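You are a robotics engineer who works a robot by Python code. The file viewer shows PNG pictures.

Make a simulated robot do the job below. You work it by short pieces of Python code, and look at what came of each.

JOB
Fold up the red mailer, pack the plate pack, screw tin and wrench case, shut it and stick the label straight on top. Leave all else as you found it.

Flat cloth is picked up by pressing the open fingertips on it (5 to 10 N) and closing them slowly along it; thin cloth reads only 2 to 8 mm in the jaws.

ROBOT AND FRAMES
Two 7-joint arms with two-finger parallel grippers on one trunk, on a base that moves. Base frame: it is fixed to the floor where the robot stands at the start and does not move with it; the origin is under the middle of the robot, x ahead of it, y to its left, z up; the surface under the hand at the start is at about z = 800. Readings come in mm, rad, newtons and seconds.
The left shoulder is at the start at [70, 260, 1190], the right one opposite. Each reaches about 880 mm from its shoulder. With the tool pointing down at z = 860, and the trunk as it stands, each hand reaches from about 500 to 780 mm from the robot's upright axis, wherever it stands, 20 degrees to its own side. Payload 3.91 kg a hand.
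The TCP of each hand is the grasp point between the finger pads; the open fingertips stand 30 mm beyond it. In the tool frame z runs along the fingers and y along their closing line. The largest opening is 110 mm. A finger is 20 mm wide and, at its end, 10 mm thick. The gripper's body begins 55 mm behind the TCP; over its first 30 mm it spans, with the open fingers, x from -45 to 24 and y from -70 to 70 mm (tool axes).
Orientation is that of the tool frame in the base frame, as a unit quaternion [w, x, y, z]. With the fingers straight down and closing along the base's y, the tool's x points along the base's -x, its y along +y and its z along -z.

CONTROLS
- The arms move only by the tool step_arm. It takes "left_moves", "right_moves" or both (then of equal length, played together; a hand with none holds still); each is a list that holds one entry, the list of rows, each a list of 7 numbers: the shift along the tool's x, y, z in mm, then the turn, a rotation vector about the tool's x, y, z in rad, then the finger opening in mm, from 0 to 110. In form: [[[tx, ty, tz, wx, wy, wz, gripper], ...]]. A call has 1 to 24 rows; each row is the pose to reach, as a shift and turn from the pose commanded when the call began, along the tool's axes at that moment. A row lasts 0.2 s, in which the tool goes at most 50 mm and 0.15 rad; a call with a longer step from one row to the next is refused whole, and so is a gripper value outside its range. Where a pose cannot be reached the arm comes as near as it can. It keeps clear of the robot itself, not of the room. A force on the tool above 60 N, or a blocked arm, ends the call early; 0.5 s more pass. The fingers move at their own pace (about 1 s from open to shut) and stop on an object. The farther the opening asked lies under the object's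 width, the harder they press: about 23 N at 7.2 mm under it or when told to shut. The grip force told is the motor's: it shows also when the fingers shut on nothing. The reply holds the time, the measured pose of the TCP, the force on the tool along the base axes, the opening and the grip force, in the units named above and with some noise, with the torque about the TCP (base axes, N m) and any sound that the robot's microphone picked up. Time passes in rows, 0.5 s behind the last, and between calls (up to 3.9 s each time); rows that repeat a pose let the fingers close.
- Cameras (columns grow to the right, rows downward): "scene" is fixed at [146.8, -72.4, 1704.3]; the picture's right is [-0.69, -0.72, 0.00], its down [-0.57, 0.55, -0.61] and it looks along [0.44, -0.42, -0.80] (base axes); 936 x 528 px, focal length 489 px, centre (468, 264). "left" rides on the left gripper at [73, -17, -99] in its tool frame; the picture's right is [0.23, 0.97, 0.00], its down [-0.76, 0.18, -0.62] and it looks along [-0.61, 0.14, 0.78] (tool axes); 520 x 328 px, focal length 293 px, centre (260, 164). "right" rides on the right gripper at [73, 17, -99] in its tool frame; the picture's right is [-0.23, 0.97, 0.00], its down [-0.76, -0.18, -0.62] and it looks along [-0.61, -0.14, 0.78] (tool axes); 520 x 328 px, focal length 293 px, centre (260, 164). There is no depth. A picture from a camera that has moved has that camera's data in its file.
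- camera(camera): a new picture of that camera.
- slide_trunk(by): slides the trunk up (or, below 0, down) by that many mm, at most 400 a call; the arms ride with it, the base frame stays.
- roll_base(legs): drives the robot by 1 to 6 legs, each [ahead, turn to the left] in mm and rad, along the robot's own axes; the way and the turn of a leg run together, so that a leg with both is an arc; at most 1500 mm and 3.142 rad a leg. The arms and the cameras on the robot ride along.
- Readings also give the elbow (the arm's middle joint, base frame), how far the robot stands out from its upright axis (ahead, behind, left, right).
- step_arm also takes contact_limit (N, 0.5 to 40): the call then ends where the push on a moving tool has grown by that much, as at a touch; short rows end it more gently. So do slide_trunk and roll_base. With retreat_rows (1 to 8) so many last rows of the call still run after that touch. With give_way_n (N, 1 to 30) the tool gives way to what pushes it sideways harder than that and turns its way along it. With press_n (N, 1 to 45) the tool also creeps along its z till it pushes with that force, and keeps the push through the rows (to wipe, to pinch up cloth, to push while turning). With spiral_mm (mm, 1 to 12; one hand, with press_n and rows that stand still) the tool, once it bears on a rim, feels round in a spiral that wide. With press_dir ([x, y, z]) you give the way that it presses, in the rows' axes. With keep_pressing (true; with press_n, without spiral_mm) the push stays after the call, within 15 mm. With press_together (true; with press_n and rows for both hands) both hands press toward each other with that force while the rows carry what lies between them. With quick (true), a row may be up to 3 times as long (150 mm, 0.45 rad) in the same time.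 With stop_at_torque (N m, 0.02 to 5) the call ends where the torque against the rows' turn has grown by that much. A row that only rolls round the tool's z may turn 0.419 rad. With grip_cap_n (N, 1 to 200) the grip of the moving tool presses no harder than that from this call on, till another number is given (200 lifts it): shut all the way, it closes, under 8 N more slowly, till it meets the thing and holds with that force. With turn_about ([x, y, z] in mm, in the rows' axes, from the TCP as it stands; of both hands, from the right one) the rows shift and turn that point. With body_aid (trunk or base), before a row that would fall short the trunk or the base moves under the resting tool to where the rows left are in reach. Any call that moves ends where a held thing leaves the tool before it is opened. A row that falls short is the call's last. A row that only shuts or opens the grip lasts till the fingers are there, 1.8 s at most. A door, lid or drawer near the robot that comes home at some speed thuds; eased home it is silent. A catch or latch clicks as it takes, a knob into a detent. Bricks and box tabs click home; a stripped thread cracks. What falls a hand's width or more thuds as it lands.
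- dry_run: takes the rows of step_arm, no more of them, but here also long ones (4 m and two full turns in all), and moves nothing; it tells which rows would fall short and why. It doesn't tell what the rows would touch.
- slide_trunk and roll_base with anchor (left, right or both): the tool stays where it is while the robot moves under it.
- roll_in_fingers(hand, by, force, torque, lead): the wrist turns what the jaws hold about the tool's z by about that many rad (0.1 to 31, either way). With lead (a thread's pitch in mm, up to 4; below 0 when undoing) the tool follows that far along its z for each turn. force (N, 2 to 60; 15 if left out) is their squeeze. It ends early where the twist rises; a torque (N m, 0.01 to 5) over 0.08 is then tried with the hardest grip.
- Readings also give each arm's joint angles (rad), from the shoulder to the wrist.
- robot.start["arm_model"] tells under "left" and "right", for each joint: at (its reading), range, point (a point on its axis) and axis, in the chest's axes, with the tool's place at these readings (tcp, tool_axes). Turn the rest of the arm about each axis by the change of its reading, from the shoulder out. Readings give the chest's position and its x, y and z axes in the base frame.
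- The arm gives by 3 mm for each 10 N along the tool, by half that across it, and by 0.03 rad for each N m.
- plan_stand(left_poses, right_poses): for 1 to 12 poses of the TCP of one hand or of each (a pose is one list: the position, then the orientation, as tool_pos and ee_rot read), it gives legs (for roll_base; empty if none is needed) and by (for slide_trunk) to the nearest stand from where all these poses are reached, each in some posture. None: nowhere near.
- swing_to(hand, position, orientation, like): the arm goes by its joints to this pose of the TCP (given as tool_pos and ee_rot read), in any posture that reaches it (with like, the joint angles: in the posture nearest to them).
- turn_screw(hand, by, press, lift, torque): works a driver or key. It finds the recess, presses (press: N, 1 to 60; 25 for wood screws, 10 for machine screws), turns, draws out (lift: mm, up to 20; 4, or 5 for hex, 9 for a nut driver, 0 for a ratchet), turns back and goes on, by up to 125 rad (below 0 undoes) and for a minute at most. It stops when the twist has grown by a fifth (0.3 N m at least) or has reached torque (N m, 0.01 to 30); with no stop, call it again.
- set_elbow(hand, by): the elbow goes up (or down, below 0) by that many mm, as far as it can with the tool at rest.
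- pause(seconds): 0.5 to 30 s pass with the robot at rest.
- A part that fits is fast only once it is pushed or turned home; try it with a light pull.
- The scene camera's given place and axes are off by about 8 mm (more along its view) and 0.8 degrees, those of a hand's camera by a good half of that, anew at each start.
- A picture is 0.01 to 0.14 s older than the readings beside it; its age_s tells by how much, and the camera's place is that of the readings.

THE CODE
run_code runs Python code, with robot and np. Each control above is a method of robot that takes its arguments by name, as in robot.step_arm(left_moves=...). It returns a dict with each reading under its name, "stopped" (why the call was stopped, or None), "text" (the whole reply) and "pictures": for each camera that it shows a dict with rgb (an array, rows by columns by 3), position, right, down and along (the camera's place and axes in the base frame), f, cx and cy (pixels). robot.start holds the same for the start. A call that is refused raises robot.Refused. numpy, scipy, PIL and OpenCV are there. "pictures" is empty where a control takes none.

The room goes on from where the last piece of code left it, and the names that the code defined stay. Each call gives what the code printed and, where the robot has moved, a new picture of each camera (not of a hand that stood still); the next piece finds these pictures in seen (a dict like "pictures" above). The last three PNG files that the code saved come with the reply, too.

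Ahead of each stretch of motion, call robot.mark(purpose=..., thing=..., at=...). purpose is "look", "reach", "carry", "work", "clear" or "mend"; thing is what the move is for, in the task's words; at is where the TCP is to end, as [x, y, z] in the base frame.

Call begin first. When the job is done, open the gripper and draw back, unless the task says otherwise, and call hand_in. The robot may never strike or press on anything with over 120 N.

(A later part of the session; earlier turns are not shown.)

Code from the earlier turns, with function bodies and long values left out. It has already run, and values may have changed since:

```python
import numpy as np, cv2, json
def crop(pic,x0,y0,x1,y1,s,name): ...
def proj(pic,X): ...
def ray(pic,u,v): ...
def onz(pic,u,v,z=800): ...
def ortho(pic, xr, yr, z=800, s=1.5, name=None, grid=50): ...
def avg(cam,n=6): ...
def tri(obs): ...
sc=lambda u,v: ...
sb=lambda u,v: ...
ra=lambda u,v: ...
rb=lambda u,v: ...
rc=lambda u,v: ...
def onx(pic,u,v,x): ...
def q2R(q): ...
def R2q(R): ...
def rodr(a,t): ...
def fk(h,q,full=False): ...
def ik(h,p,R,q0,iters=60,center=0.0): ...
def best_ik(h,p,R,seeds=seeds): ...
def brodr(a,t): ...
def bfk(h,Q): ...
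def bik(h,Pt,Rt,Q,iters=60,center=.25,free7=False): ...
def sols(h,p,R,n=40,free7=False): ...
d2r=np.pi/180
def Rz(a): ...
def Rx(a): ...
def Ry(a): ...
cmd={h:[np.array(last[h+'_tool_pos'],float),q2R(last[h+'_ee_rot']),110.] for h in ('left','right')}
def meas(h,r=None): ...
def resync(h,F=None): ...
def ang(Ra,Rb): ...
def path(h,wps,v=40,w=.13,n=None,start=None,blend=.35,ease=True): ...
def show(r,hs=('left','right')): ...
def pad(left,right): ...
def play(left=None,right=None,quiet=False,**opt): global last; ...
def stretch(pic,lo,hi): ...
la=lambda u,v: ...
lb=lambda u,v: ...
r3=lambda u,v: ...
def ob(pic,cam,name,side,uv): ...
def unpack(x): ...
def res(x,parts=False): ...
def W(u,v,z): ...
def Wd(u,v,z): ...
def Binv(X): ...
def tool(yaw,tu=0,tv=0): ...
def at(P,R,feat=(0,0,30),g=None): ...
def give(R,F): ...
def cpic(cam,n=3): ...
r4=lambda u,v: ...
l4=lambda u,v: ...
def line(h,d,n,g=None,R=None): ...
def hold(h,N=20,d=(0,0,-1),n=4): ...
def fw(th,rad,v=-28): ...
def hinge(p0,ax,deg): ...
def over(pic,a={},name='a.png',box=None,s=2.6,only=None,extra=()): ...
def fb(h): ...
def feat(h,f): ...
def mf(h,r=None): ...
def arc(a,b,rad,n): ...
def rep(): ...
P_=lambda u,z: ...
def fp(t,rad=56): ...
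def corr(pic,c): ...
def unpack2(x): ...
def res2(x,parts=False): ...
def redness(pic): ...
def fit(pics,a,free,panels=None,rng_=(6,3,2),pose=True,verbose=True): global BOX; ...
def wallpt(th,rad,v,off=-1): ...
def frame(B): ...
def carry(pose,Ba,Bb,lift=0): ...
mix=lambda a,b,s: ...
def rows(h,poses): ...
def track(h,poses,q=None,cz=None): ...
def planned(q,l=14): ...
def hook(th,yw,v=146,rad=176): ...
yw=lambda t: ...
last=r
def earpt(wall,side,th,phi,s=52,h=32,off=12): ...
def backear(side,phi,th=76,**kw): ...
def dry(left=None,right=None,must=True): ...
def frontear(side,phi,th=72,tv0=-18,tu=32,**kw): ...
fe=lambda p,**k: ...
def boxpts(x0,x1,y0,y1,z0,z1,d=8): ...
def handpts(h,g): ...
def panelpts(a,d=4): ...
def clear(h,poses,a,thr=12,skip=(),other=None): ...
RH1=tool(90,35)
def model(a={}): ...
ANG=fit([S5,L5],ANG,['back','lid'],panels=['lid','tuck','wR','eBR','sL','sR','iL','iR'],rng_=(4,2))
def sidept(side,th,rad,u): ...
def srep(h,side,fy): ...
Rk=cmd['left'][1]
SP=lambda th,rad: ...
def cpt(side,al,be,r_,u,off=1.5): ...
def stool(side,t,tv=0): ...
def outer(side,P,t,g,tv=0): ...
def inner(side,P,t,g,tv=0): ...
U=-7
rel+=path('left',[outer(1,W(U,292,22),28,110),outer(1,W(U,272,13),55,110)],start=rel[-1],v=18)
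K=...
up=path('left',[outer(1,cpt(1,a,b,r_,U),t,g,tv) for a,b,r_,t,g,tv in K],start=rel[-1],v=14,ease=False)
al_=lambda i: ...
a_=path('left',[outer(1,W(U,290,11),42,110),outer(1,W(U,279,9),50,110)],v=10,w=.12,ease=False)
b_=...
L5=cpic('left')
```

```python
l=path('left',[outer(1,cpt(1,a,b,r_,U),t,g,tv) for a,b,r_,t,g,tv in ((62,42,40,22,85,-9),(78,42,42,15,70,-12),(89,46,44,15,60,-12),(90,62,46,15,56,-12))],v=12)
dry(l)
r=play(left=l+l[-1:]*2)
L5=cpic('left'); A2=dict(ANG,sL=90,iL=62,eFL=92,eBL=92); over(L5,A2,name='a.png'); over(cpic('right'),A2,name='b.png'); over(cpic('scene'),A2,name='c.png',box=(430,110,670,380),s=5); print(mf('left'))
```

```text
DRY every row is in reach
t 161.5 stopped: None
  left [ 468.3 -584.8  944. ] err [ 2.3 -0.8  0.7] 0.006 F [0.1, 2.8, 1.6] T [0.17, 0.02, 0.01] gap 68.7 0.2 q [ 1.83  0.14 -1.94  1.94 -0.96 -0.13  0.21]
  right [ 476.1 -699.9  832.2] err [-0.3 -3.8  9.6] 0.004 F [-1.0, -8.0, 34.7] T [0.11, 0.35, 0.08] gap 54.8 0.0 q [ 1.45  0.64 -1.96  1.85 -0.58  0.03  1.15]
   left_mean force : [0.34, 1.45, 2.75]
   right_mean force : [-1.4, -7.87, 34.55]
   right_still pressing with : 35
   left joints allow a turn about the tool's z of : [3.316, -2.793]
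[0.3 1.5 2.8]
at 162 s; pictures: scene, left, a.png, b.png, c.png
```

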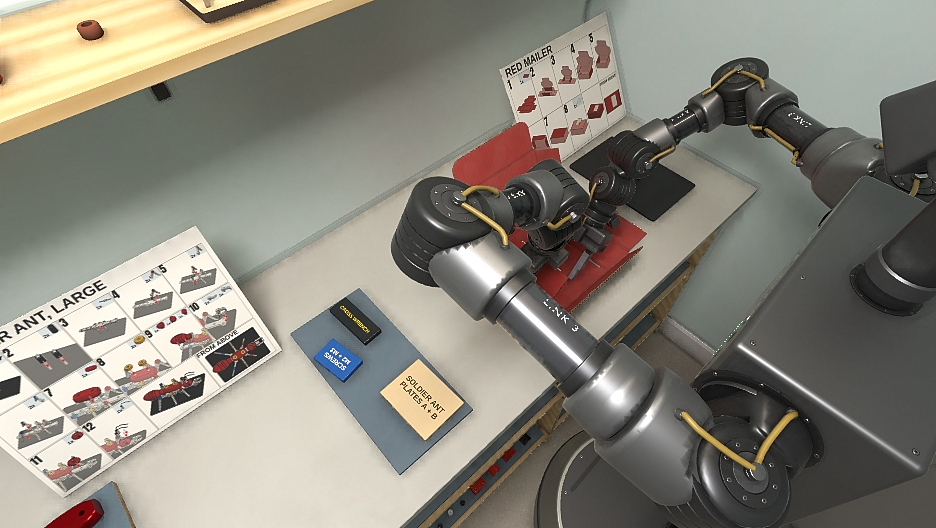

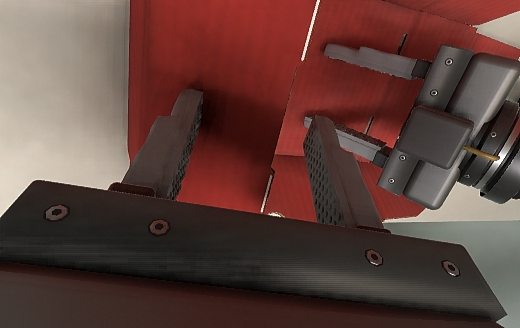

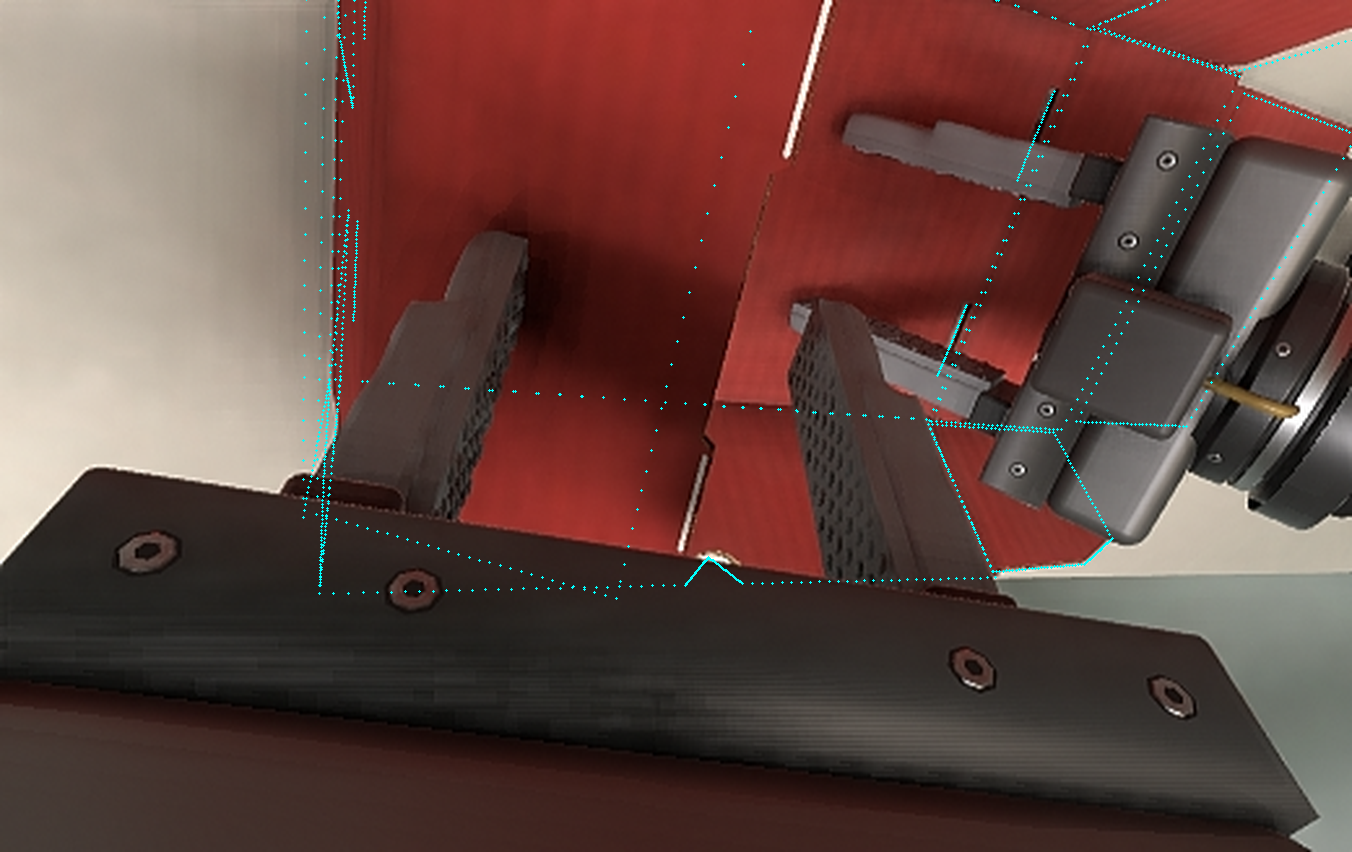

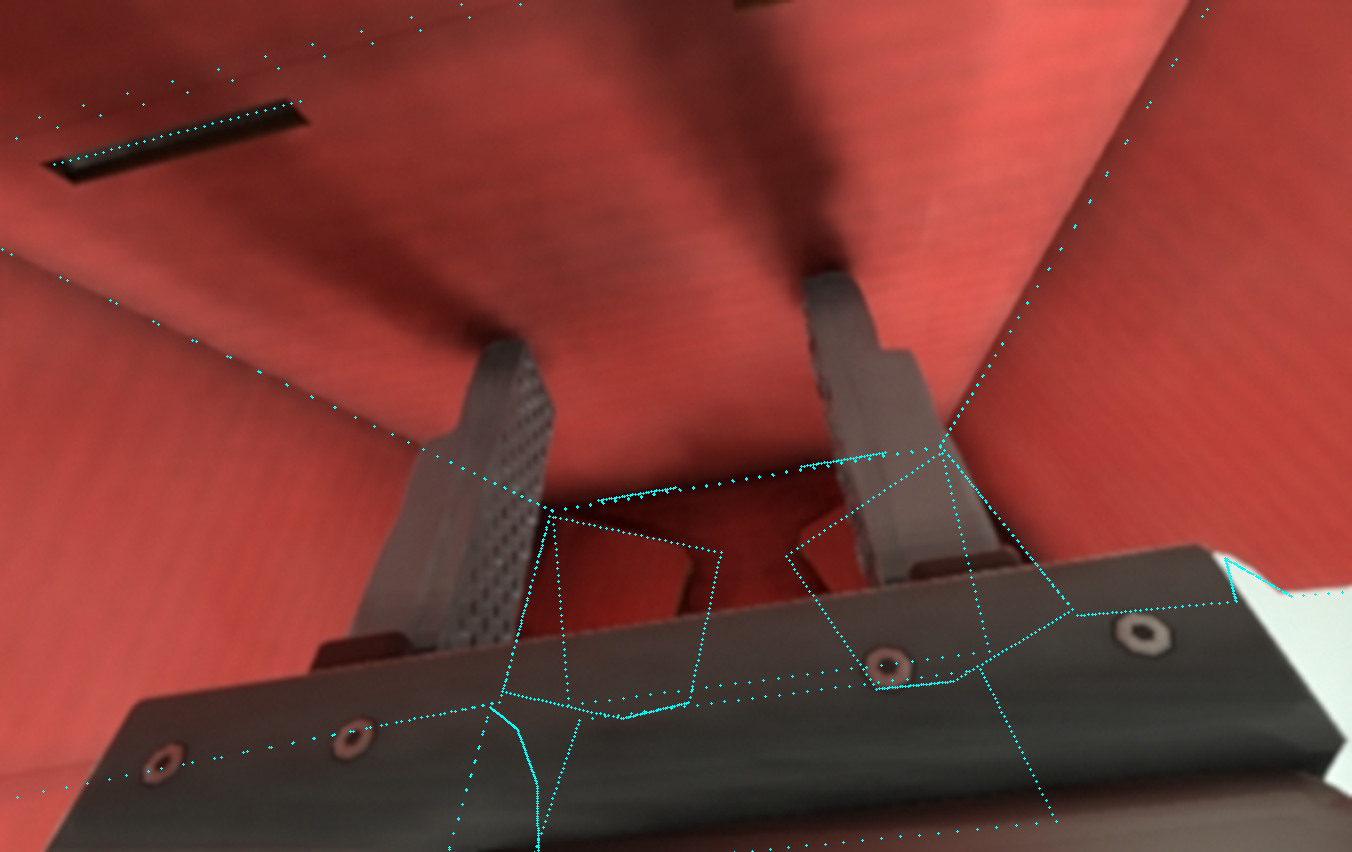

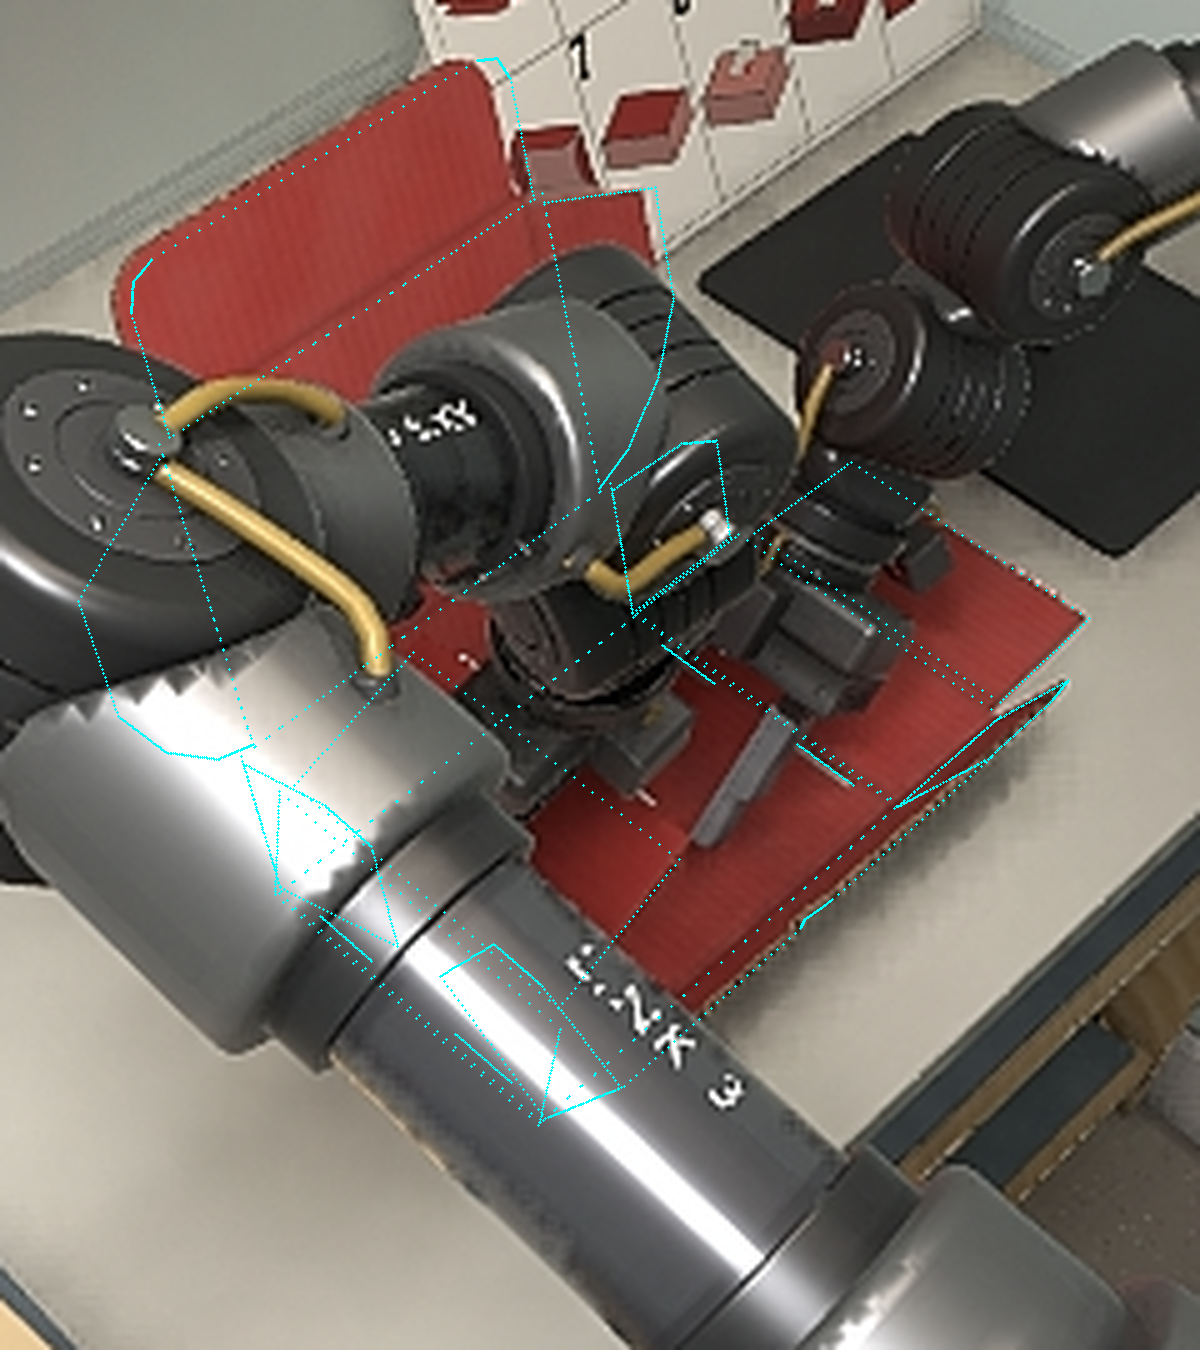

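```python
_play=play
def quant(h,poses):
    if not poses: return poses
    g=cmd[h][2]; out=[]; fin=poses[-1][2]
    for i,(p,R,gg) in enumerate(poses):
        if abs(gg-fin)<3.2: gg=fin
        if abs(gg-g)>=3.2: g=gg
        out.append([p,R,g])
    return out
def play(left=None,right=None,**k): return _play(quant('left',left),quant('right',right),**k)
l=path('left',[outer(1,cpt(1,90,b,45,U),15,56,-12) for b in (72,82,92)],n=12,ease=False)
r=play(left=l+l[-1:]*2,contact_limit=7)
print(feat('left',(0,-28,30)),mf('left'))
L5=cpic('left'); R5=cpic('right'); S5=cpic('scene'); A2=dict(ANG,sL=90,iL=85,eFL=100,eBL=100); over(L5,A2,name='a.png'); over(R5,A2,name='b.png'); over(S5,A2,name='c.png',box=(430,110,670,380),s=5)
```

```text
t 163.5 stopped: stopped in row 6 (left hand): the force on the tool changed by as much as was asked; the commanded pose now lies on the row's line, as far along as the tool got
  left [ 468.3 -585.5  937.2] err [-0.1  0.3  0.9] 0.0 F [0.0, 1.1, 3.0] T [0.11, -0.01, -0.04] gap 55.9 0.6 q [ 1.81  0.13 -1.96  1.94 -0.94 -0.15  0.21]
  right [ 476.2 -699.8  832.2] err [-0.2 -3.7  9.6] 0.003 F [-1.3, -7.0, 33.6] T [0.14, 0.31, 0.02] gap 54.8 0.1 q [ 1.45  0.64 -1.96  1.84 -0.58  0.03  1.15]
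   right_still pressing with : 35
   left joints allow a turn about the tool's z of : [3.316, -2.793]
   stopped in row 6 (left hand) : the force on the tool changed by as much as was asked; the commanded pose now lies on the row's line, as far along as the tool got
[ -4.8  78.5 101.7] [-0.   1.1  3. ]
at 164 s; pictures: scene, left, a.png, b.png, c.png
```

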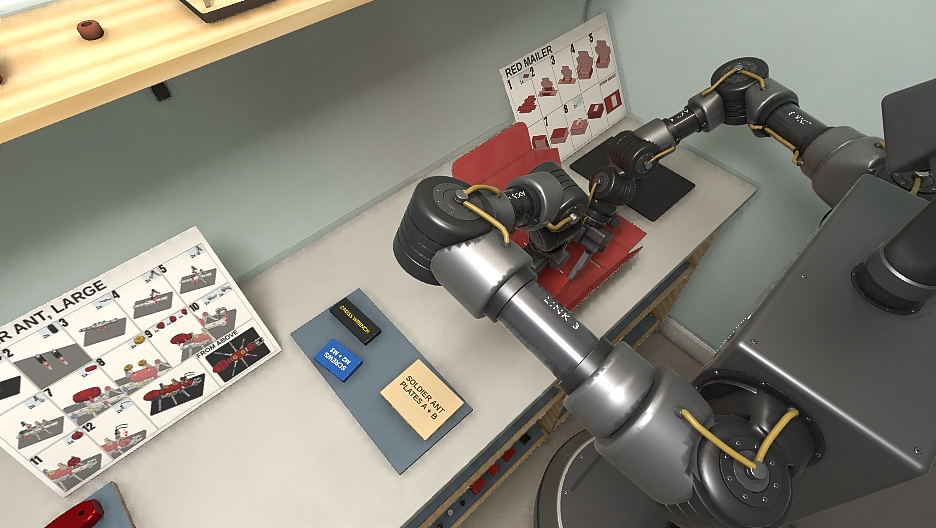

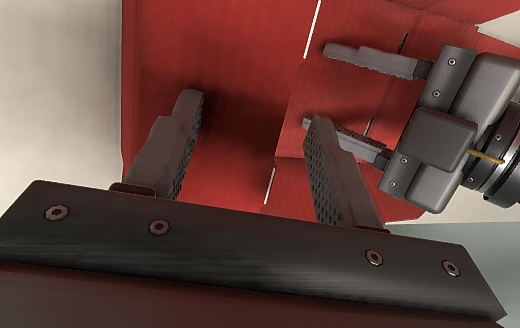

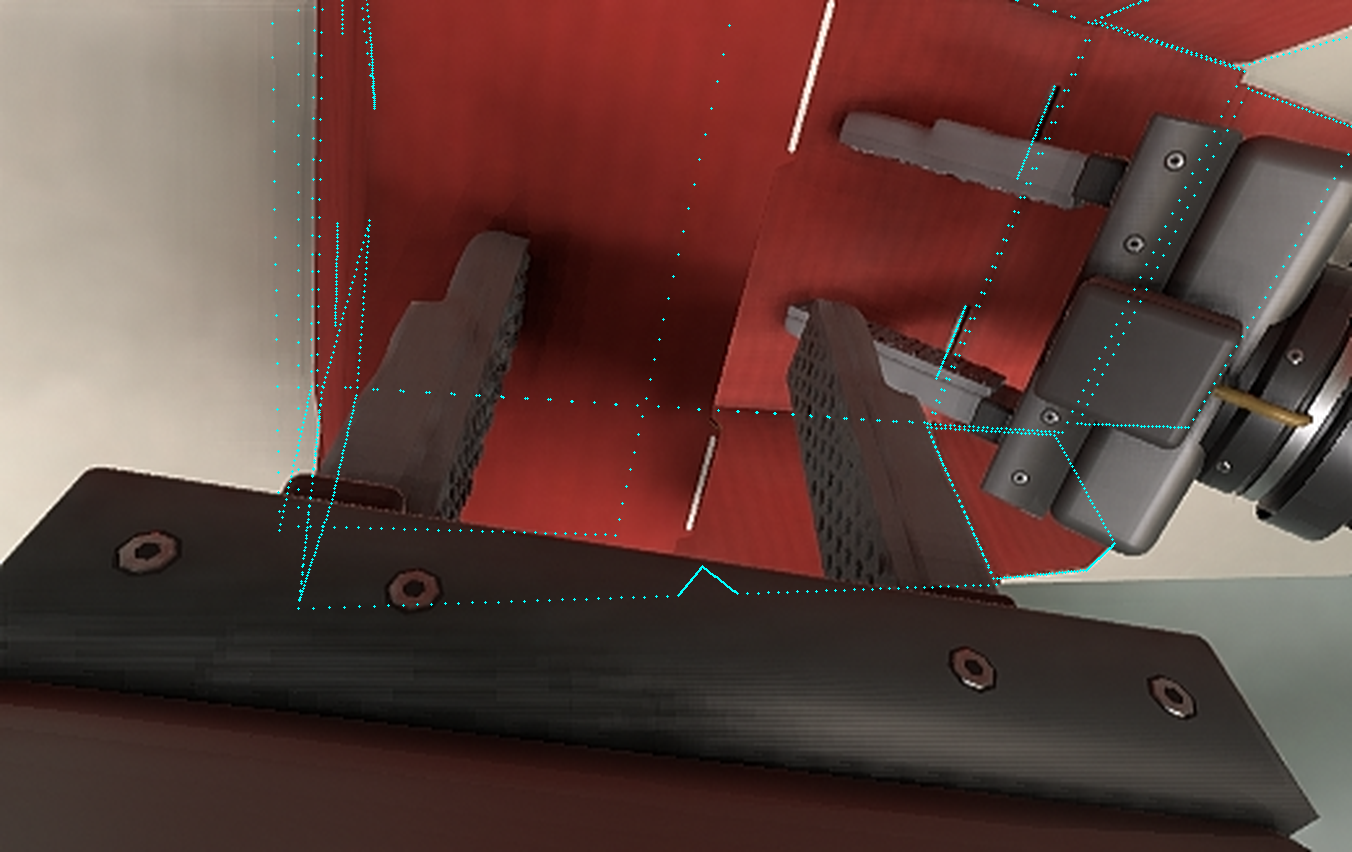

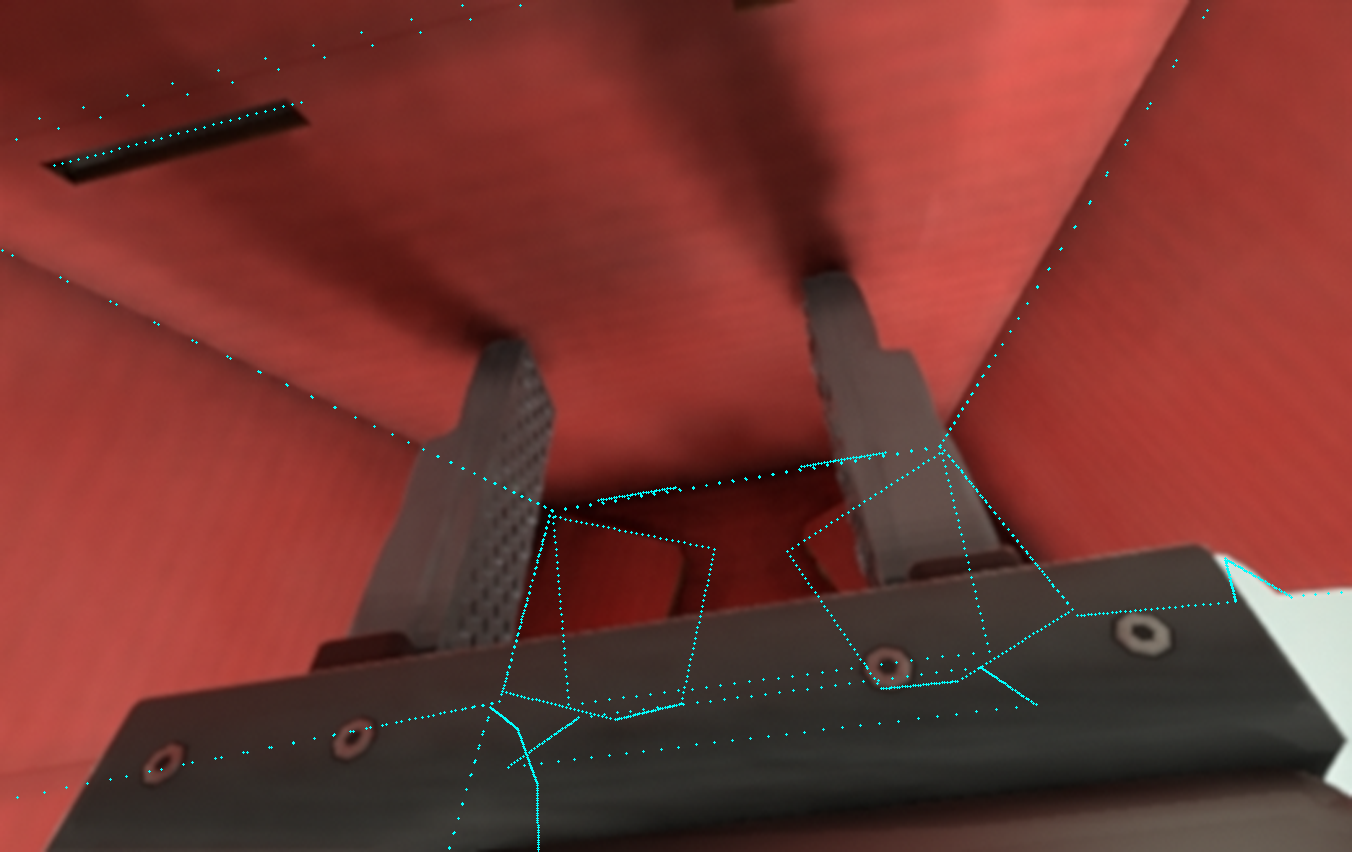

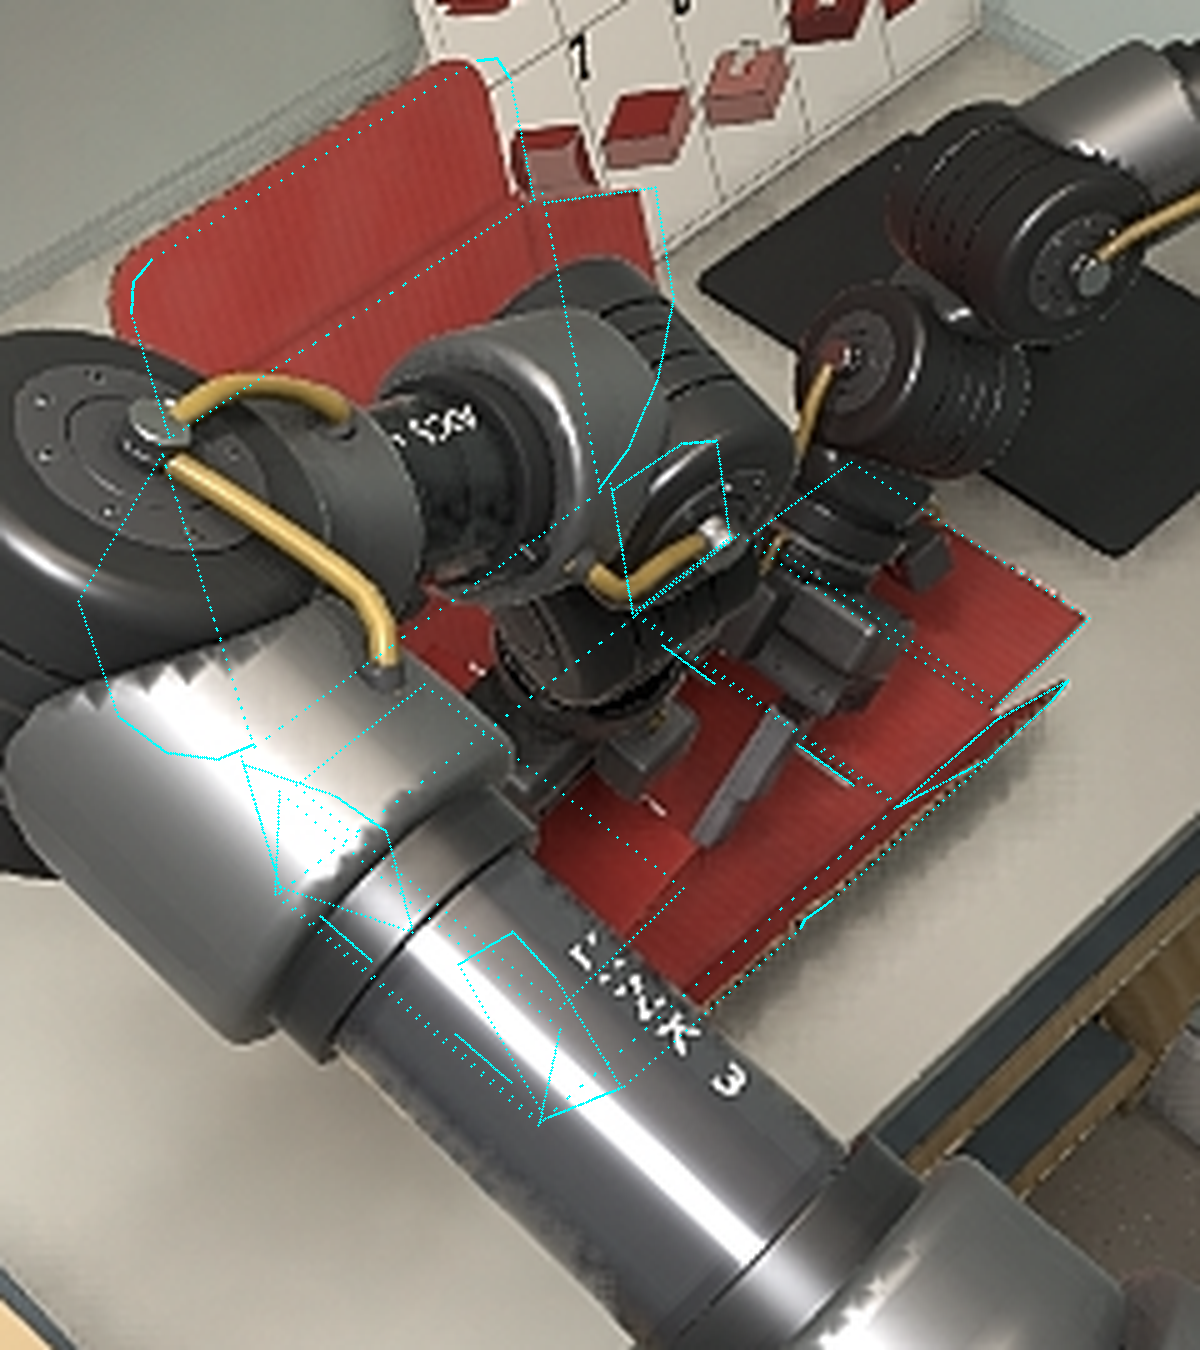

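```python
l=path('left',[outer(1,cpt(1,a,b,r_,U),t,g,tv) for a,b,r_,t,g,tv in ((88,40,45,15,56,-12),(70,30,48,15,56,-10),(50,22,55,12,56,-6),(36,18,66,8,56,-3))],v=26)
robot.mark(purpose='mend',thing='red mailer, left side wall',at=list(map(float,l[-1][0])))
clear('left',l[-3:],dict(ANG,sL=48,iL=22),thr=10); dry(l)
r=play(left=l)
L5=cpic('left'); S5=cpic('scene'); A2=dict(ANG,sL=48,iL=22,back=66); over(L5,A2,name='a.png'); over(S5,A2,name='c.png',box=(430,110,670,380),s=5)
```

```text
clear: {('f-', 'iL'): (6.5, 0)}
DRY every row is in reach
t 165.9 stopped: None
  left [ 471.4 -435.7  936.1] err [-1.5  1.5 -1.9] 0.004 F [-0.1, 0.4, -0.2] T [0.03, 0.02, -0.01] gap 55.6 0.0 q [ 1.86  0.44 -2.04  2.   -1.    0.07 -0.06]
  right [ 476.2 -699.8  832.2] err [-0.2 -3.7  9.6] 0.003 F [-2.3, -7.0, 34.2] T [0.14, 0.36, 0.03] gap 54.8 0.1 q [ 1.45  0.64 -1.96  1.84 -0.58  0.03  1.15]
   right_still pressing with : 35
   left joints allow a turn about the tool's z of : [2.967, -3.142]
at 166 s; pictures: scene, left, a.png, c.png
```

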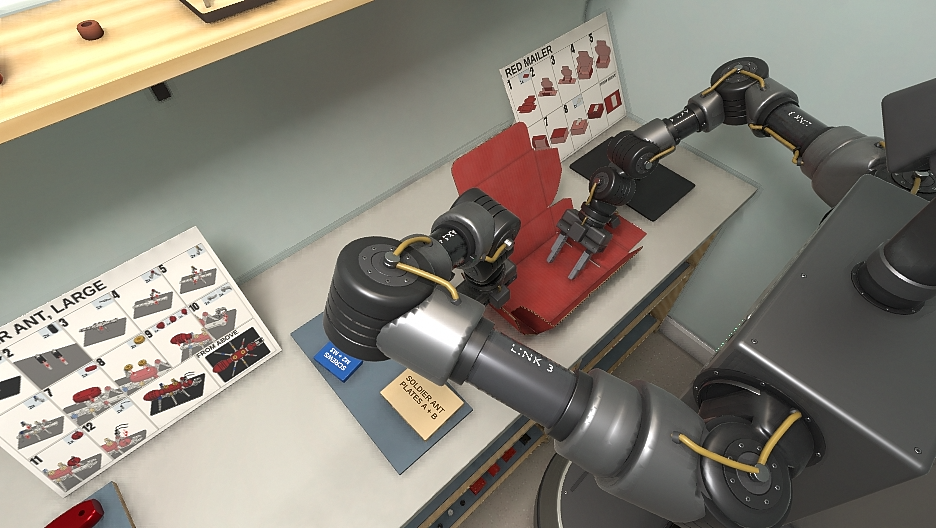

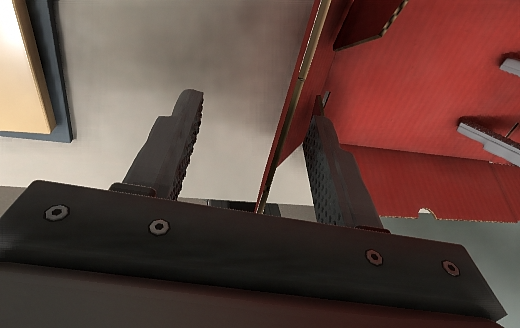

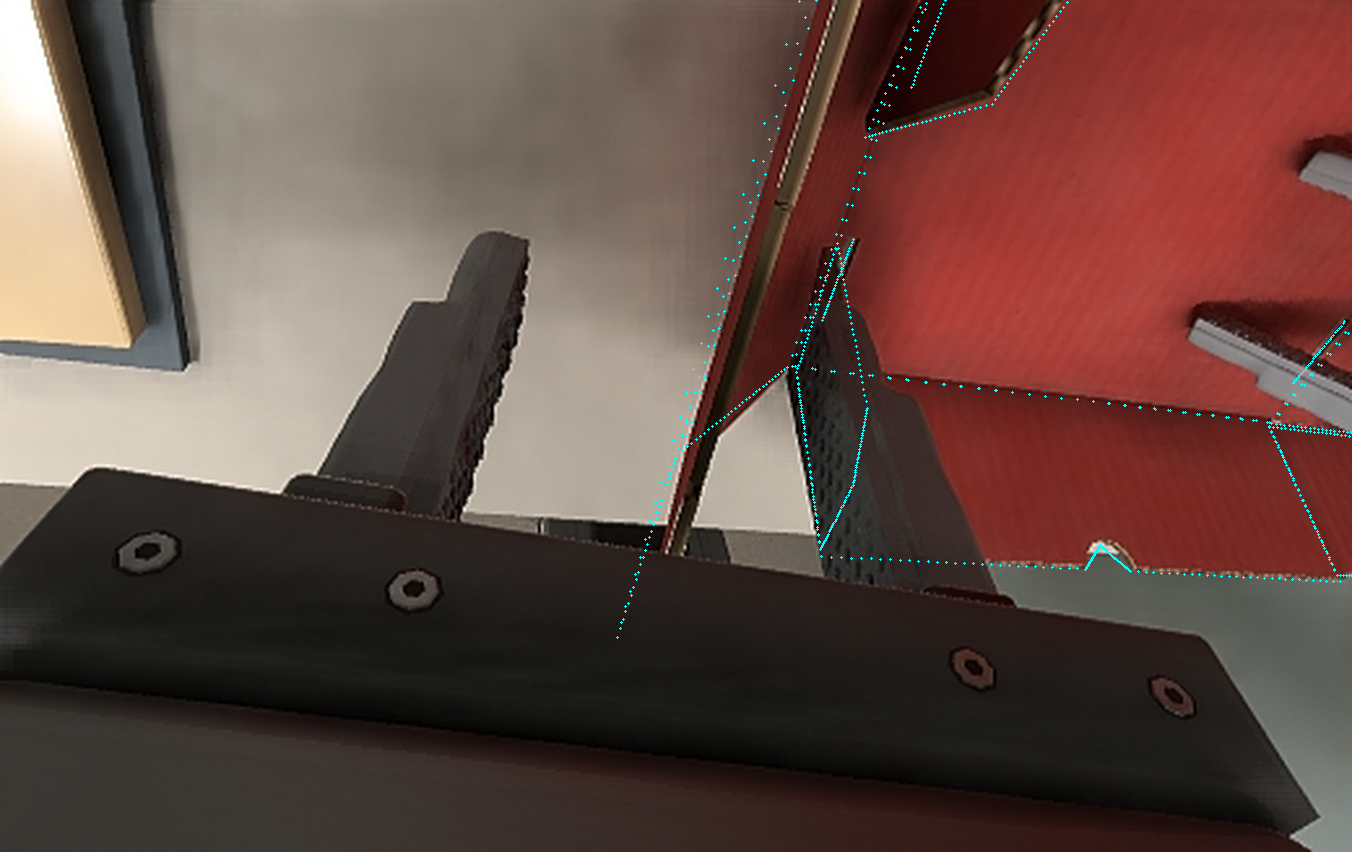

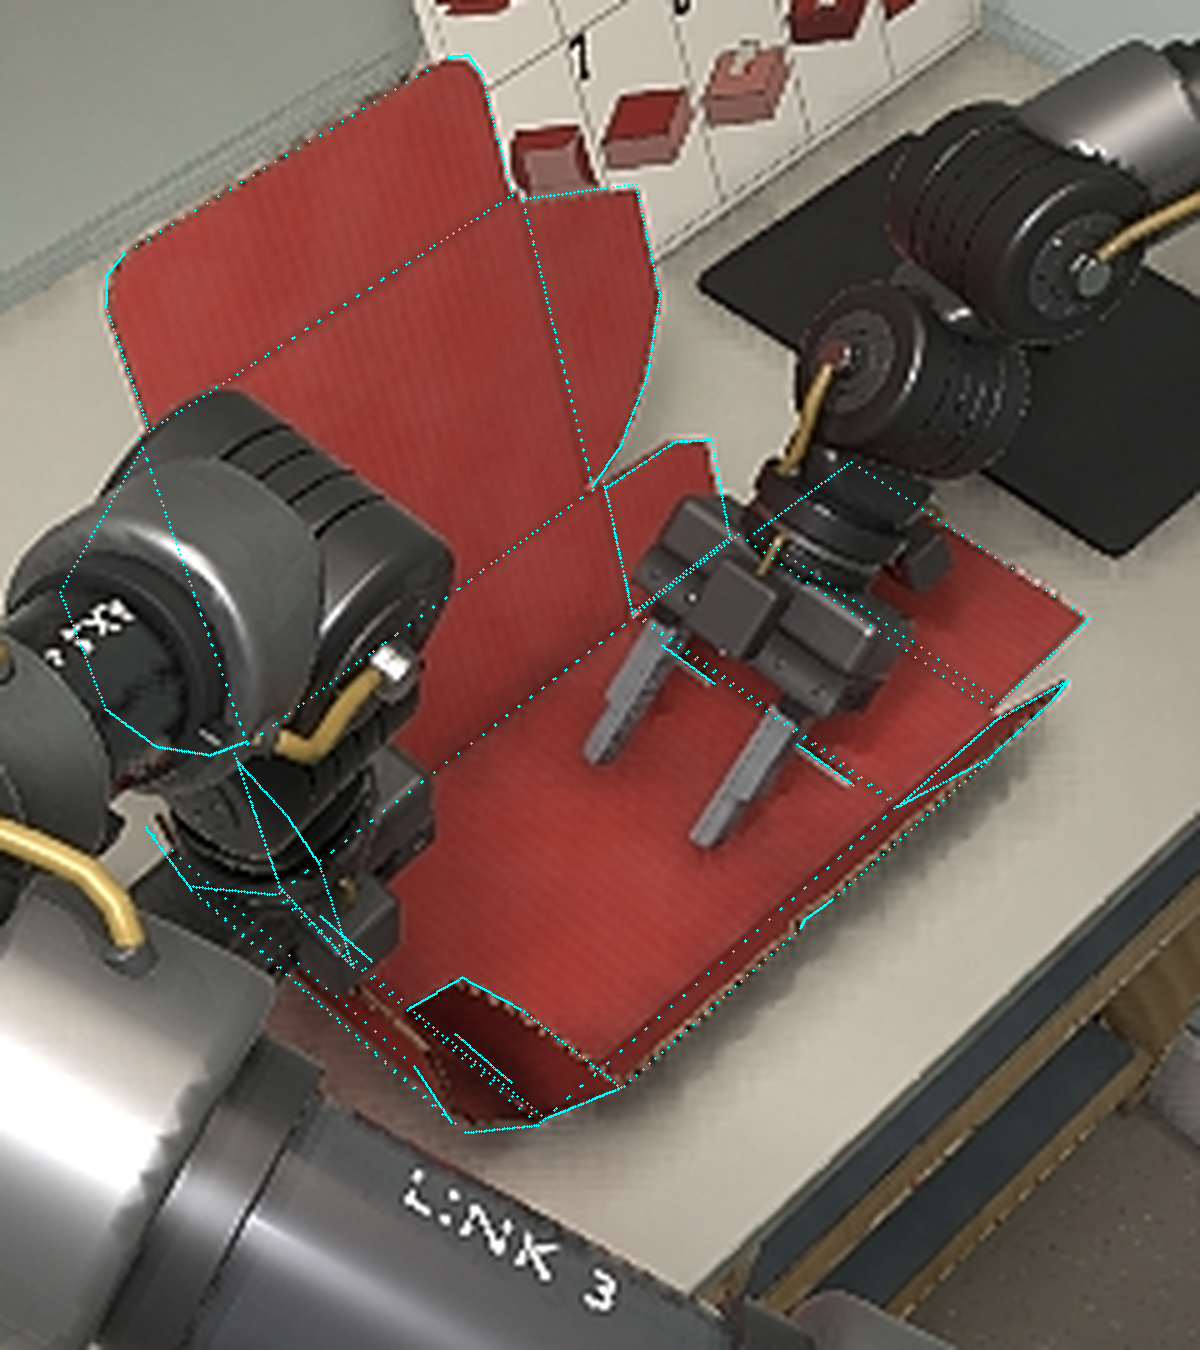

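```python
ANG.update(sL=50,iL=26,back=66.5,eFL=77,eBL=75)
resync('right',last['right_force'])
RHL=tool(180,0,0)
ll=path('left',[at(W(-10,205,165),tool(180,-5,-5),g=56),at(W(-18,70,160),tool(180,0,-4),g=60),at(W(-15,52,60),RHL,g=60),at(W(-15,52,7),RHL,g=60)],v=35)
def bearR(phi,th=68,**kw):
    y=np.interp(phi,[0,50,140],[-14,-8,25]); return list(at(earpt('B',-1,th,phi,**kw),Rz(-y)@tool(90,np.interp(phi,[0,80,140],[46,44,40])),(0,0,24),0))
r0=path('right',[at(W(0,-60,35),RH1,(10,0,30),40),at(W(10,-215,55),tool(90,42),(0,0,24),0),at(W(70,-232,50),bearR(0)[1],(0,0,24),0),at(W(125,-215,38),bearR(0)[1],(0,0,24),0),bearR(0,s=56,off=26)],v=35)
r1=path('right',[bearR(p,th=t) for p,t in ((0,68),(20,75),(40,77),(60,76),(80,74),(100,72),(120,70),(140,68))],start=r0[-1],v=14)
def fearR(phi,th=66,**kw):
    tv=np.interp(phi,[0,70,140],[-15,-10,0]); return list(at(earpt('F',-1,th,phi,**kw),tool(np.interp(phi,[0,140],[100,90]),np.interp(phi,[0,140],[38,24]),tv),(0,0,24),0))
r2=path('right',[bearR(110,th=70),bearR(75,th=70,off=16),at(W(-20,-205,50),tool(90,40,-5),(0,0,24),0),at(W(-75,-228,45),fearR(0)[1],(0,0,24),0),at(W(-122,-215,38),fearR(0)[1],(0,0,24),0),fearR(0,s=56,h=34,off=30)],start=r1[-1],v=32)
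r3=path('right',[fearR(p,th=t,off=14) for p,t in ((0,66),(20,75),(40,77),(60,75),(80,72),(100,69),(120,67),(140,66))],start=r2[-1],v=14)
clear('left',ll,ANG); clear('right',r0[2:],ANG)
clear('right',r1,lambda i:dict(ANG,back=72,eBR=140*i/(len(r1)-1)),skip=[('f','eBR')],other=('left',ll[-1]))
clear('right',r2[3:],dict(ANG,eBR=75)); clear('right',r3,lambda i:dict(ANG,eBR=75,front=70,eFR=140*i/(len(r3)-1)),skip=[('f','eFR')])
clear('right',r3[-3:],ANG,skip=[('f','eFR')],other=('left',ll[-1]),thr=30)
print(len(ll),len(r0)); dry(ll,r0,must=False); dry(ll,r0[::3]+r1[::2]+r2+r3,must=False)
```

```text
clear: {('f+', 'base'): (5.2, 11), ('f+', 'table'): (7.0, 11), ('f-', 'base'): (5.2, 11), ('f-', 'table'): (7.0, 11)}
clear: {('f-', 'eBR'): (11.6, 7), ('f+', 'eBR'): (3.4, 10), ('f+', 'table'): (10.1, 10), ('f-', 'table'): (10.1, 10)}
clear: {('f+', 'table'): (11.7, 0), ('f-', 'table'): (11.7, 0)}
clear: {('f+', 'eBR'): (0.9, 0), ('f-', 'eBR'): (0.9, 0), ('f+', 'eFR'): (10.2, 6), ('f-', 'eFR'): (8.7, 7), ('f+', 'table'): (7.0, 9), ('f-', 'table'): (10.1, 9)}
clear: {('f+', 'table'): (8.3, 0), ('f-', 'table'): (11.4, 0)}
clear: {}
12 13
DRY every row is in reach
DRY every row is in reach
at 166 s; pictures: scene
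```

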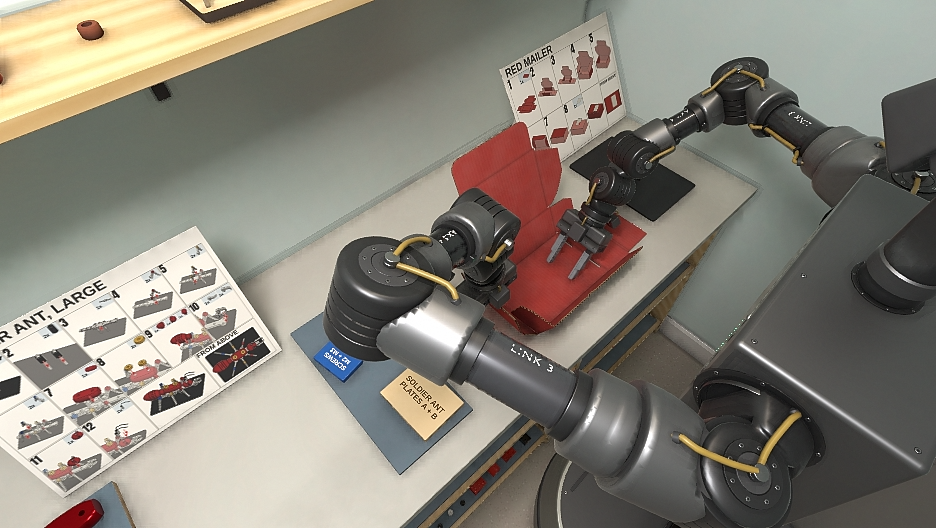

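```python
robot.mark(purpose='reach',thing='red mailer, back right ear',at=list(map(float,r0[-1][0])))
r=play(ll,r0)
r=hold('left',22,n=4)
def trim(h,k=1.):
    p,R=meas(h); cmd[h][0]=cmd[h][0]+k*(p-cmd[h][0]); 
    if ang(R,cmd[h][1])>.012: cmd[h][1]=R
trim('right',.8)
S5=cpic('scene'); fit([S5],ANG,['back'],panels=['lid','tuck','wR','sR','iR','iL'],rng_=(4,2))
r1=path('right',[bearR(p,th=t) for p,t in ((0,68),(20,75),(40,77),(60,76),(80,74),(100,72),(120,70),(142,68))],v=14)
robot.mark(purpose='work',thing='red mailer, fold in the back right ear',at=list(map(float,r1[-1][0])))
r=play(right=r1+r1[-1:]*3)
over(cpic('scene'),dict(ANG,eBR=142),name='c.png',box=(430,110,670,380),s=5)
```

```text
t 169.6 stopped: None
  left [ 462.6 -592.3  837.3] err [-1.5  0.   0.3] 0.008 F [-0.1, 0.6, 0.7] T [0.02, 0.0, 0.03] gap 59.2 0.0 q [ 1.66 -0.1  -2.1   1.58 -1.03  0.09  0.09]
  right [ 594.2 -843.9  833.5] err [-1.1 -4.8 -4.6] 0.012 F [0.5, -0.1, -0.4] T [0.01, 0.02, 0.02] gap 0.0 18.4 q [ 1.47  0.58 -2.1   1.03 -0.64  0.95  0.53]
   left joints allow a turn about the tool's z of : [3.316, -2.967]
   right joints allow a turn about the tool's z of : [3.142, -4.014]
t 170.6 stopped: None
  left [ 463.2 -593.8  833.4] err [-0.1  0.3  6.9] 0.0 F [-0.9, 2.1, 23.0] T [0.17, 0.01, -0.07] gap 59.4 0.1 q [ 1.66 -0.11 -2.11  1.56 -1.03  0.09  0.08]
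  right [ 594.1 -844.1  834. ] err [-1.2 -5.  -4.1] 0.012 F [-0.4, 0.4, -0.2] T [0.0, 0.03, -0.02] gap 0.0 17.7 q [ 1.47  0.58 -2.1   1.02 -0.64  0.95  0.53]
   left_mean force : [0.14, 0.87, 13.75]
   left_still pressing with : 22
   right_mean force : [-0.08, -0.14, -0.1]
   left joints allow a turn about the tool's z of : [3.316, -2.967]
fit [ 480.3 -644.1   -0.9] {'front': 65, 'back': np.float64(66.2), 'lid': np.float64(-1.5), 'wL': np.float64(13.1), 'eBL': 75, 'eFL': 77, 'sL': 50, 'iL': 26} n [112] med 0.24
t 174.7 stopped: None
  left [ 463.2 -593.9  833.4] err [-0.1  0.2  6.9] 0.002 F [-0.4, 2.4, 21.0] T [0.19, 0.01, 0.0] gap 59.4 0.0 q [ 1.65 -0.11 -2.11  1.56 -1.02  0.09  0.08]
  right [ 524.9 -743.3  865.2] err [-0.3  1.9  0.1] 0.01 F [-0.2, -0.8, 0.8] T [0.05, -0.02, 0.01] gap 0.0 17.6 q [ 1.39  0.8  -1.81  1.9  -0.56 -0.17  1.4 ]
   left_mean force : [-0.5, 2.21, 21.45]
   left_still pressing with : 22
   right_mean force : [0.23, -0.71, 0.28]
   right joints allow a turn about the tool's z of : [1.571, -4.538]
at 175 s; pictures: scene, right, left, c.png
```

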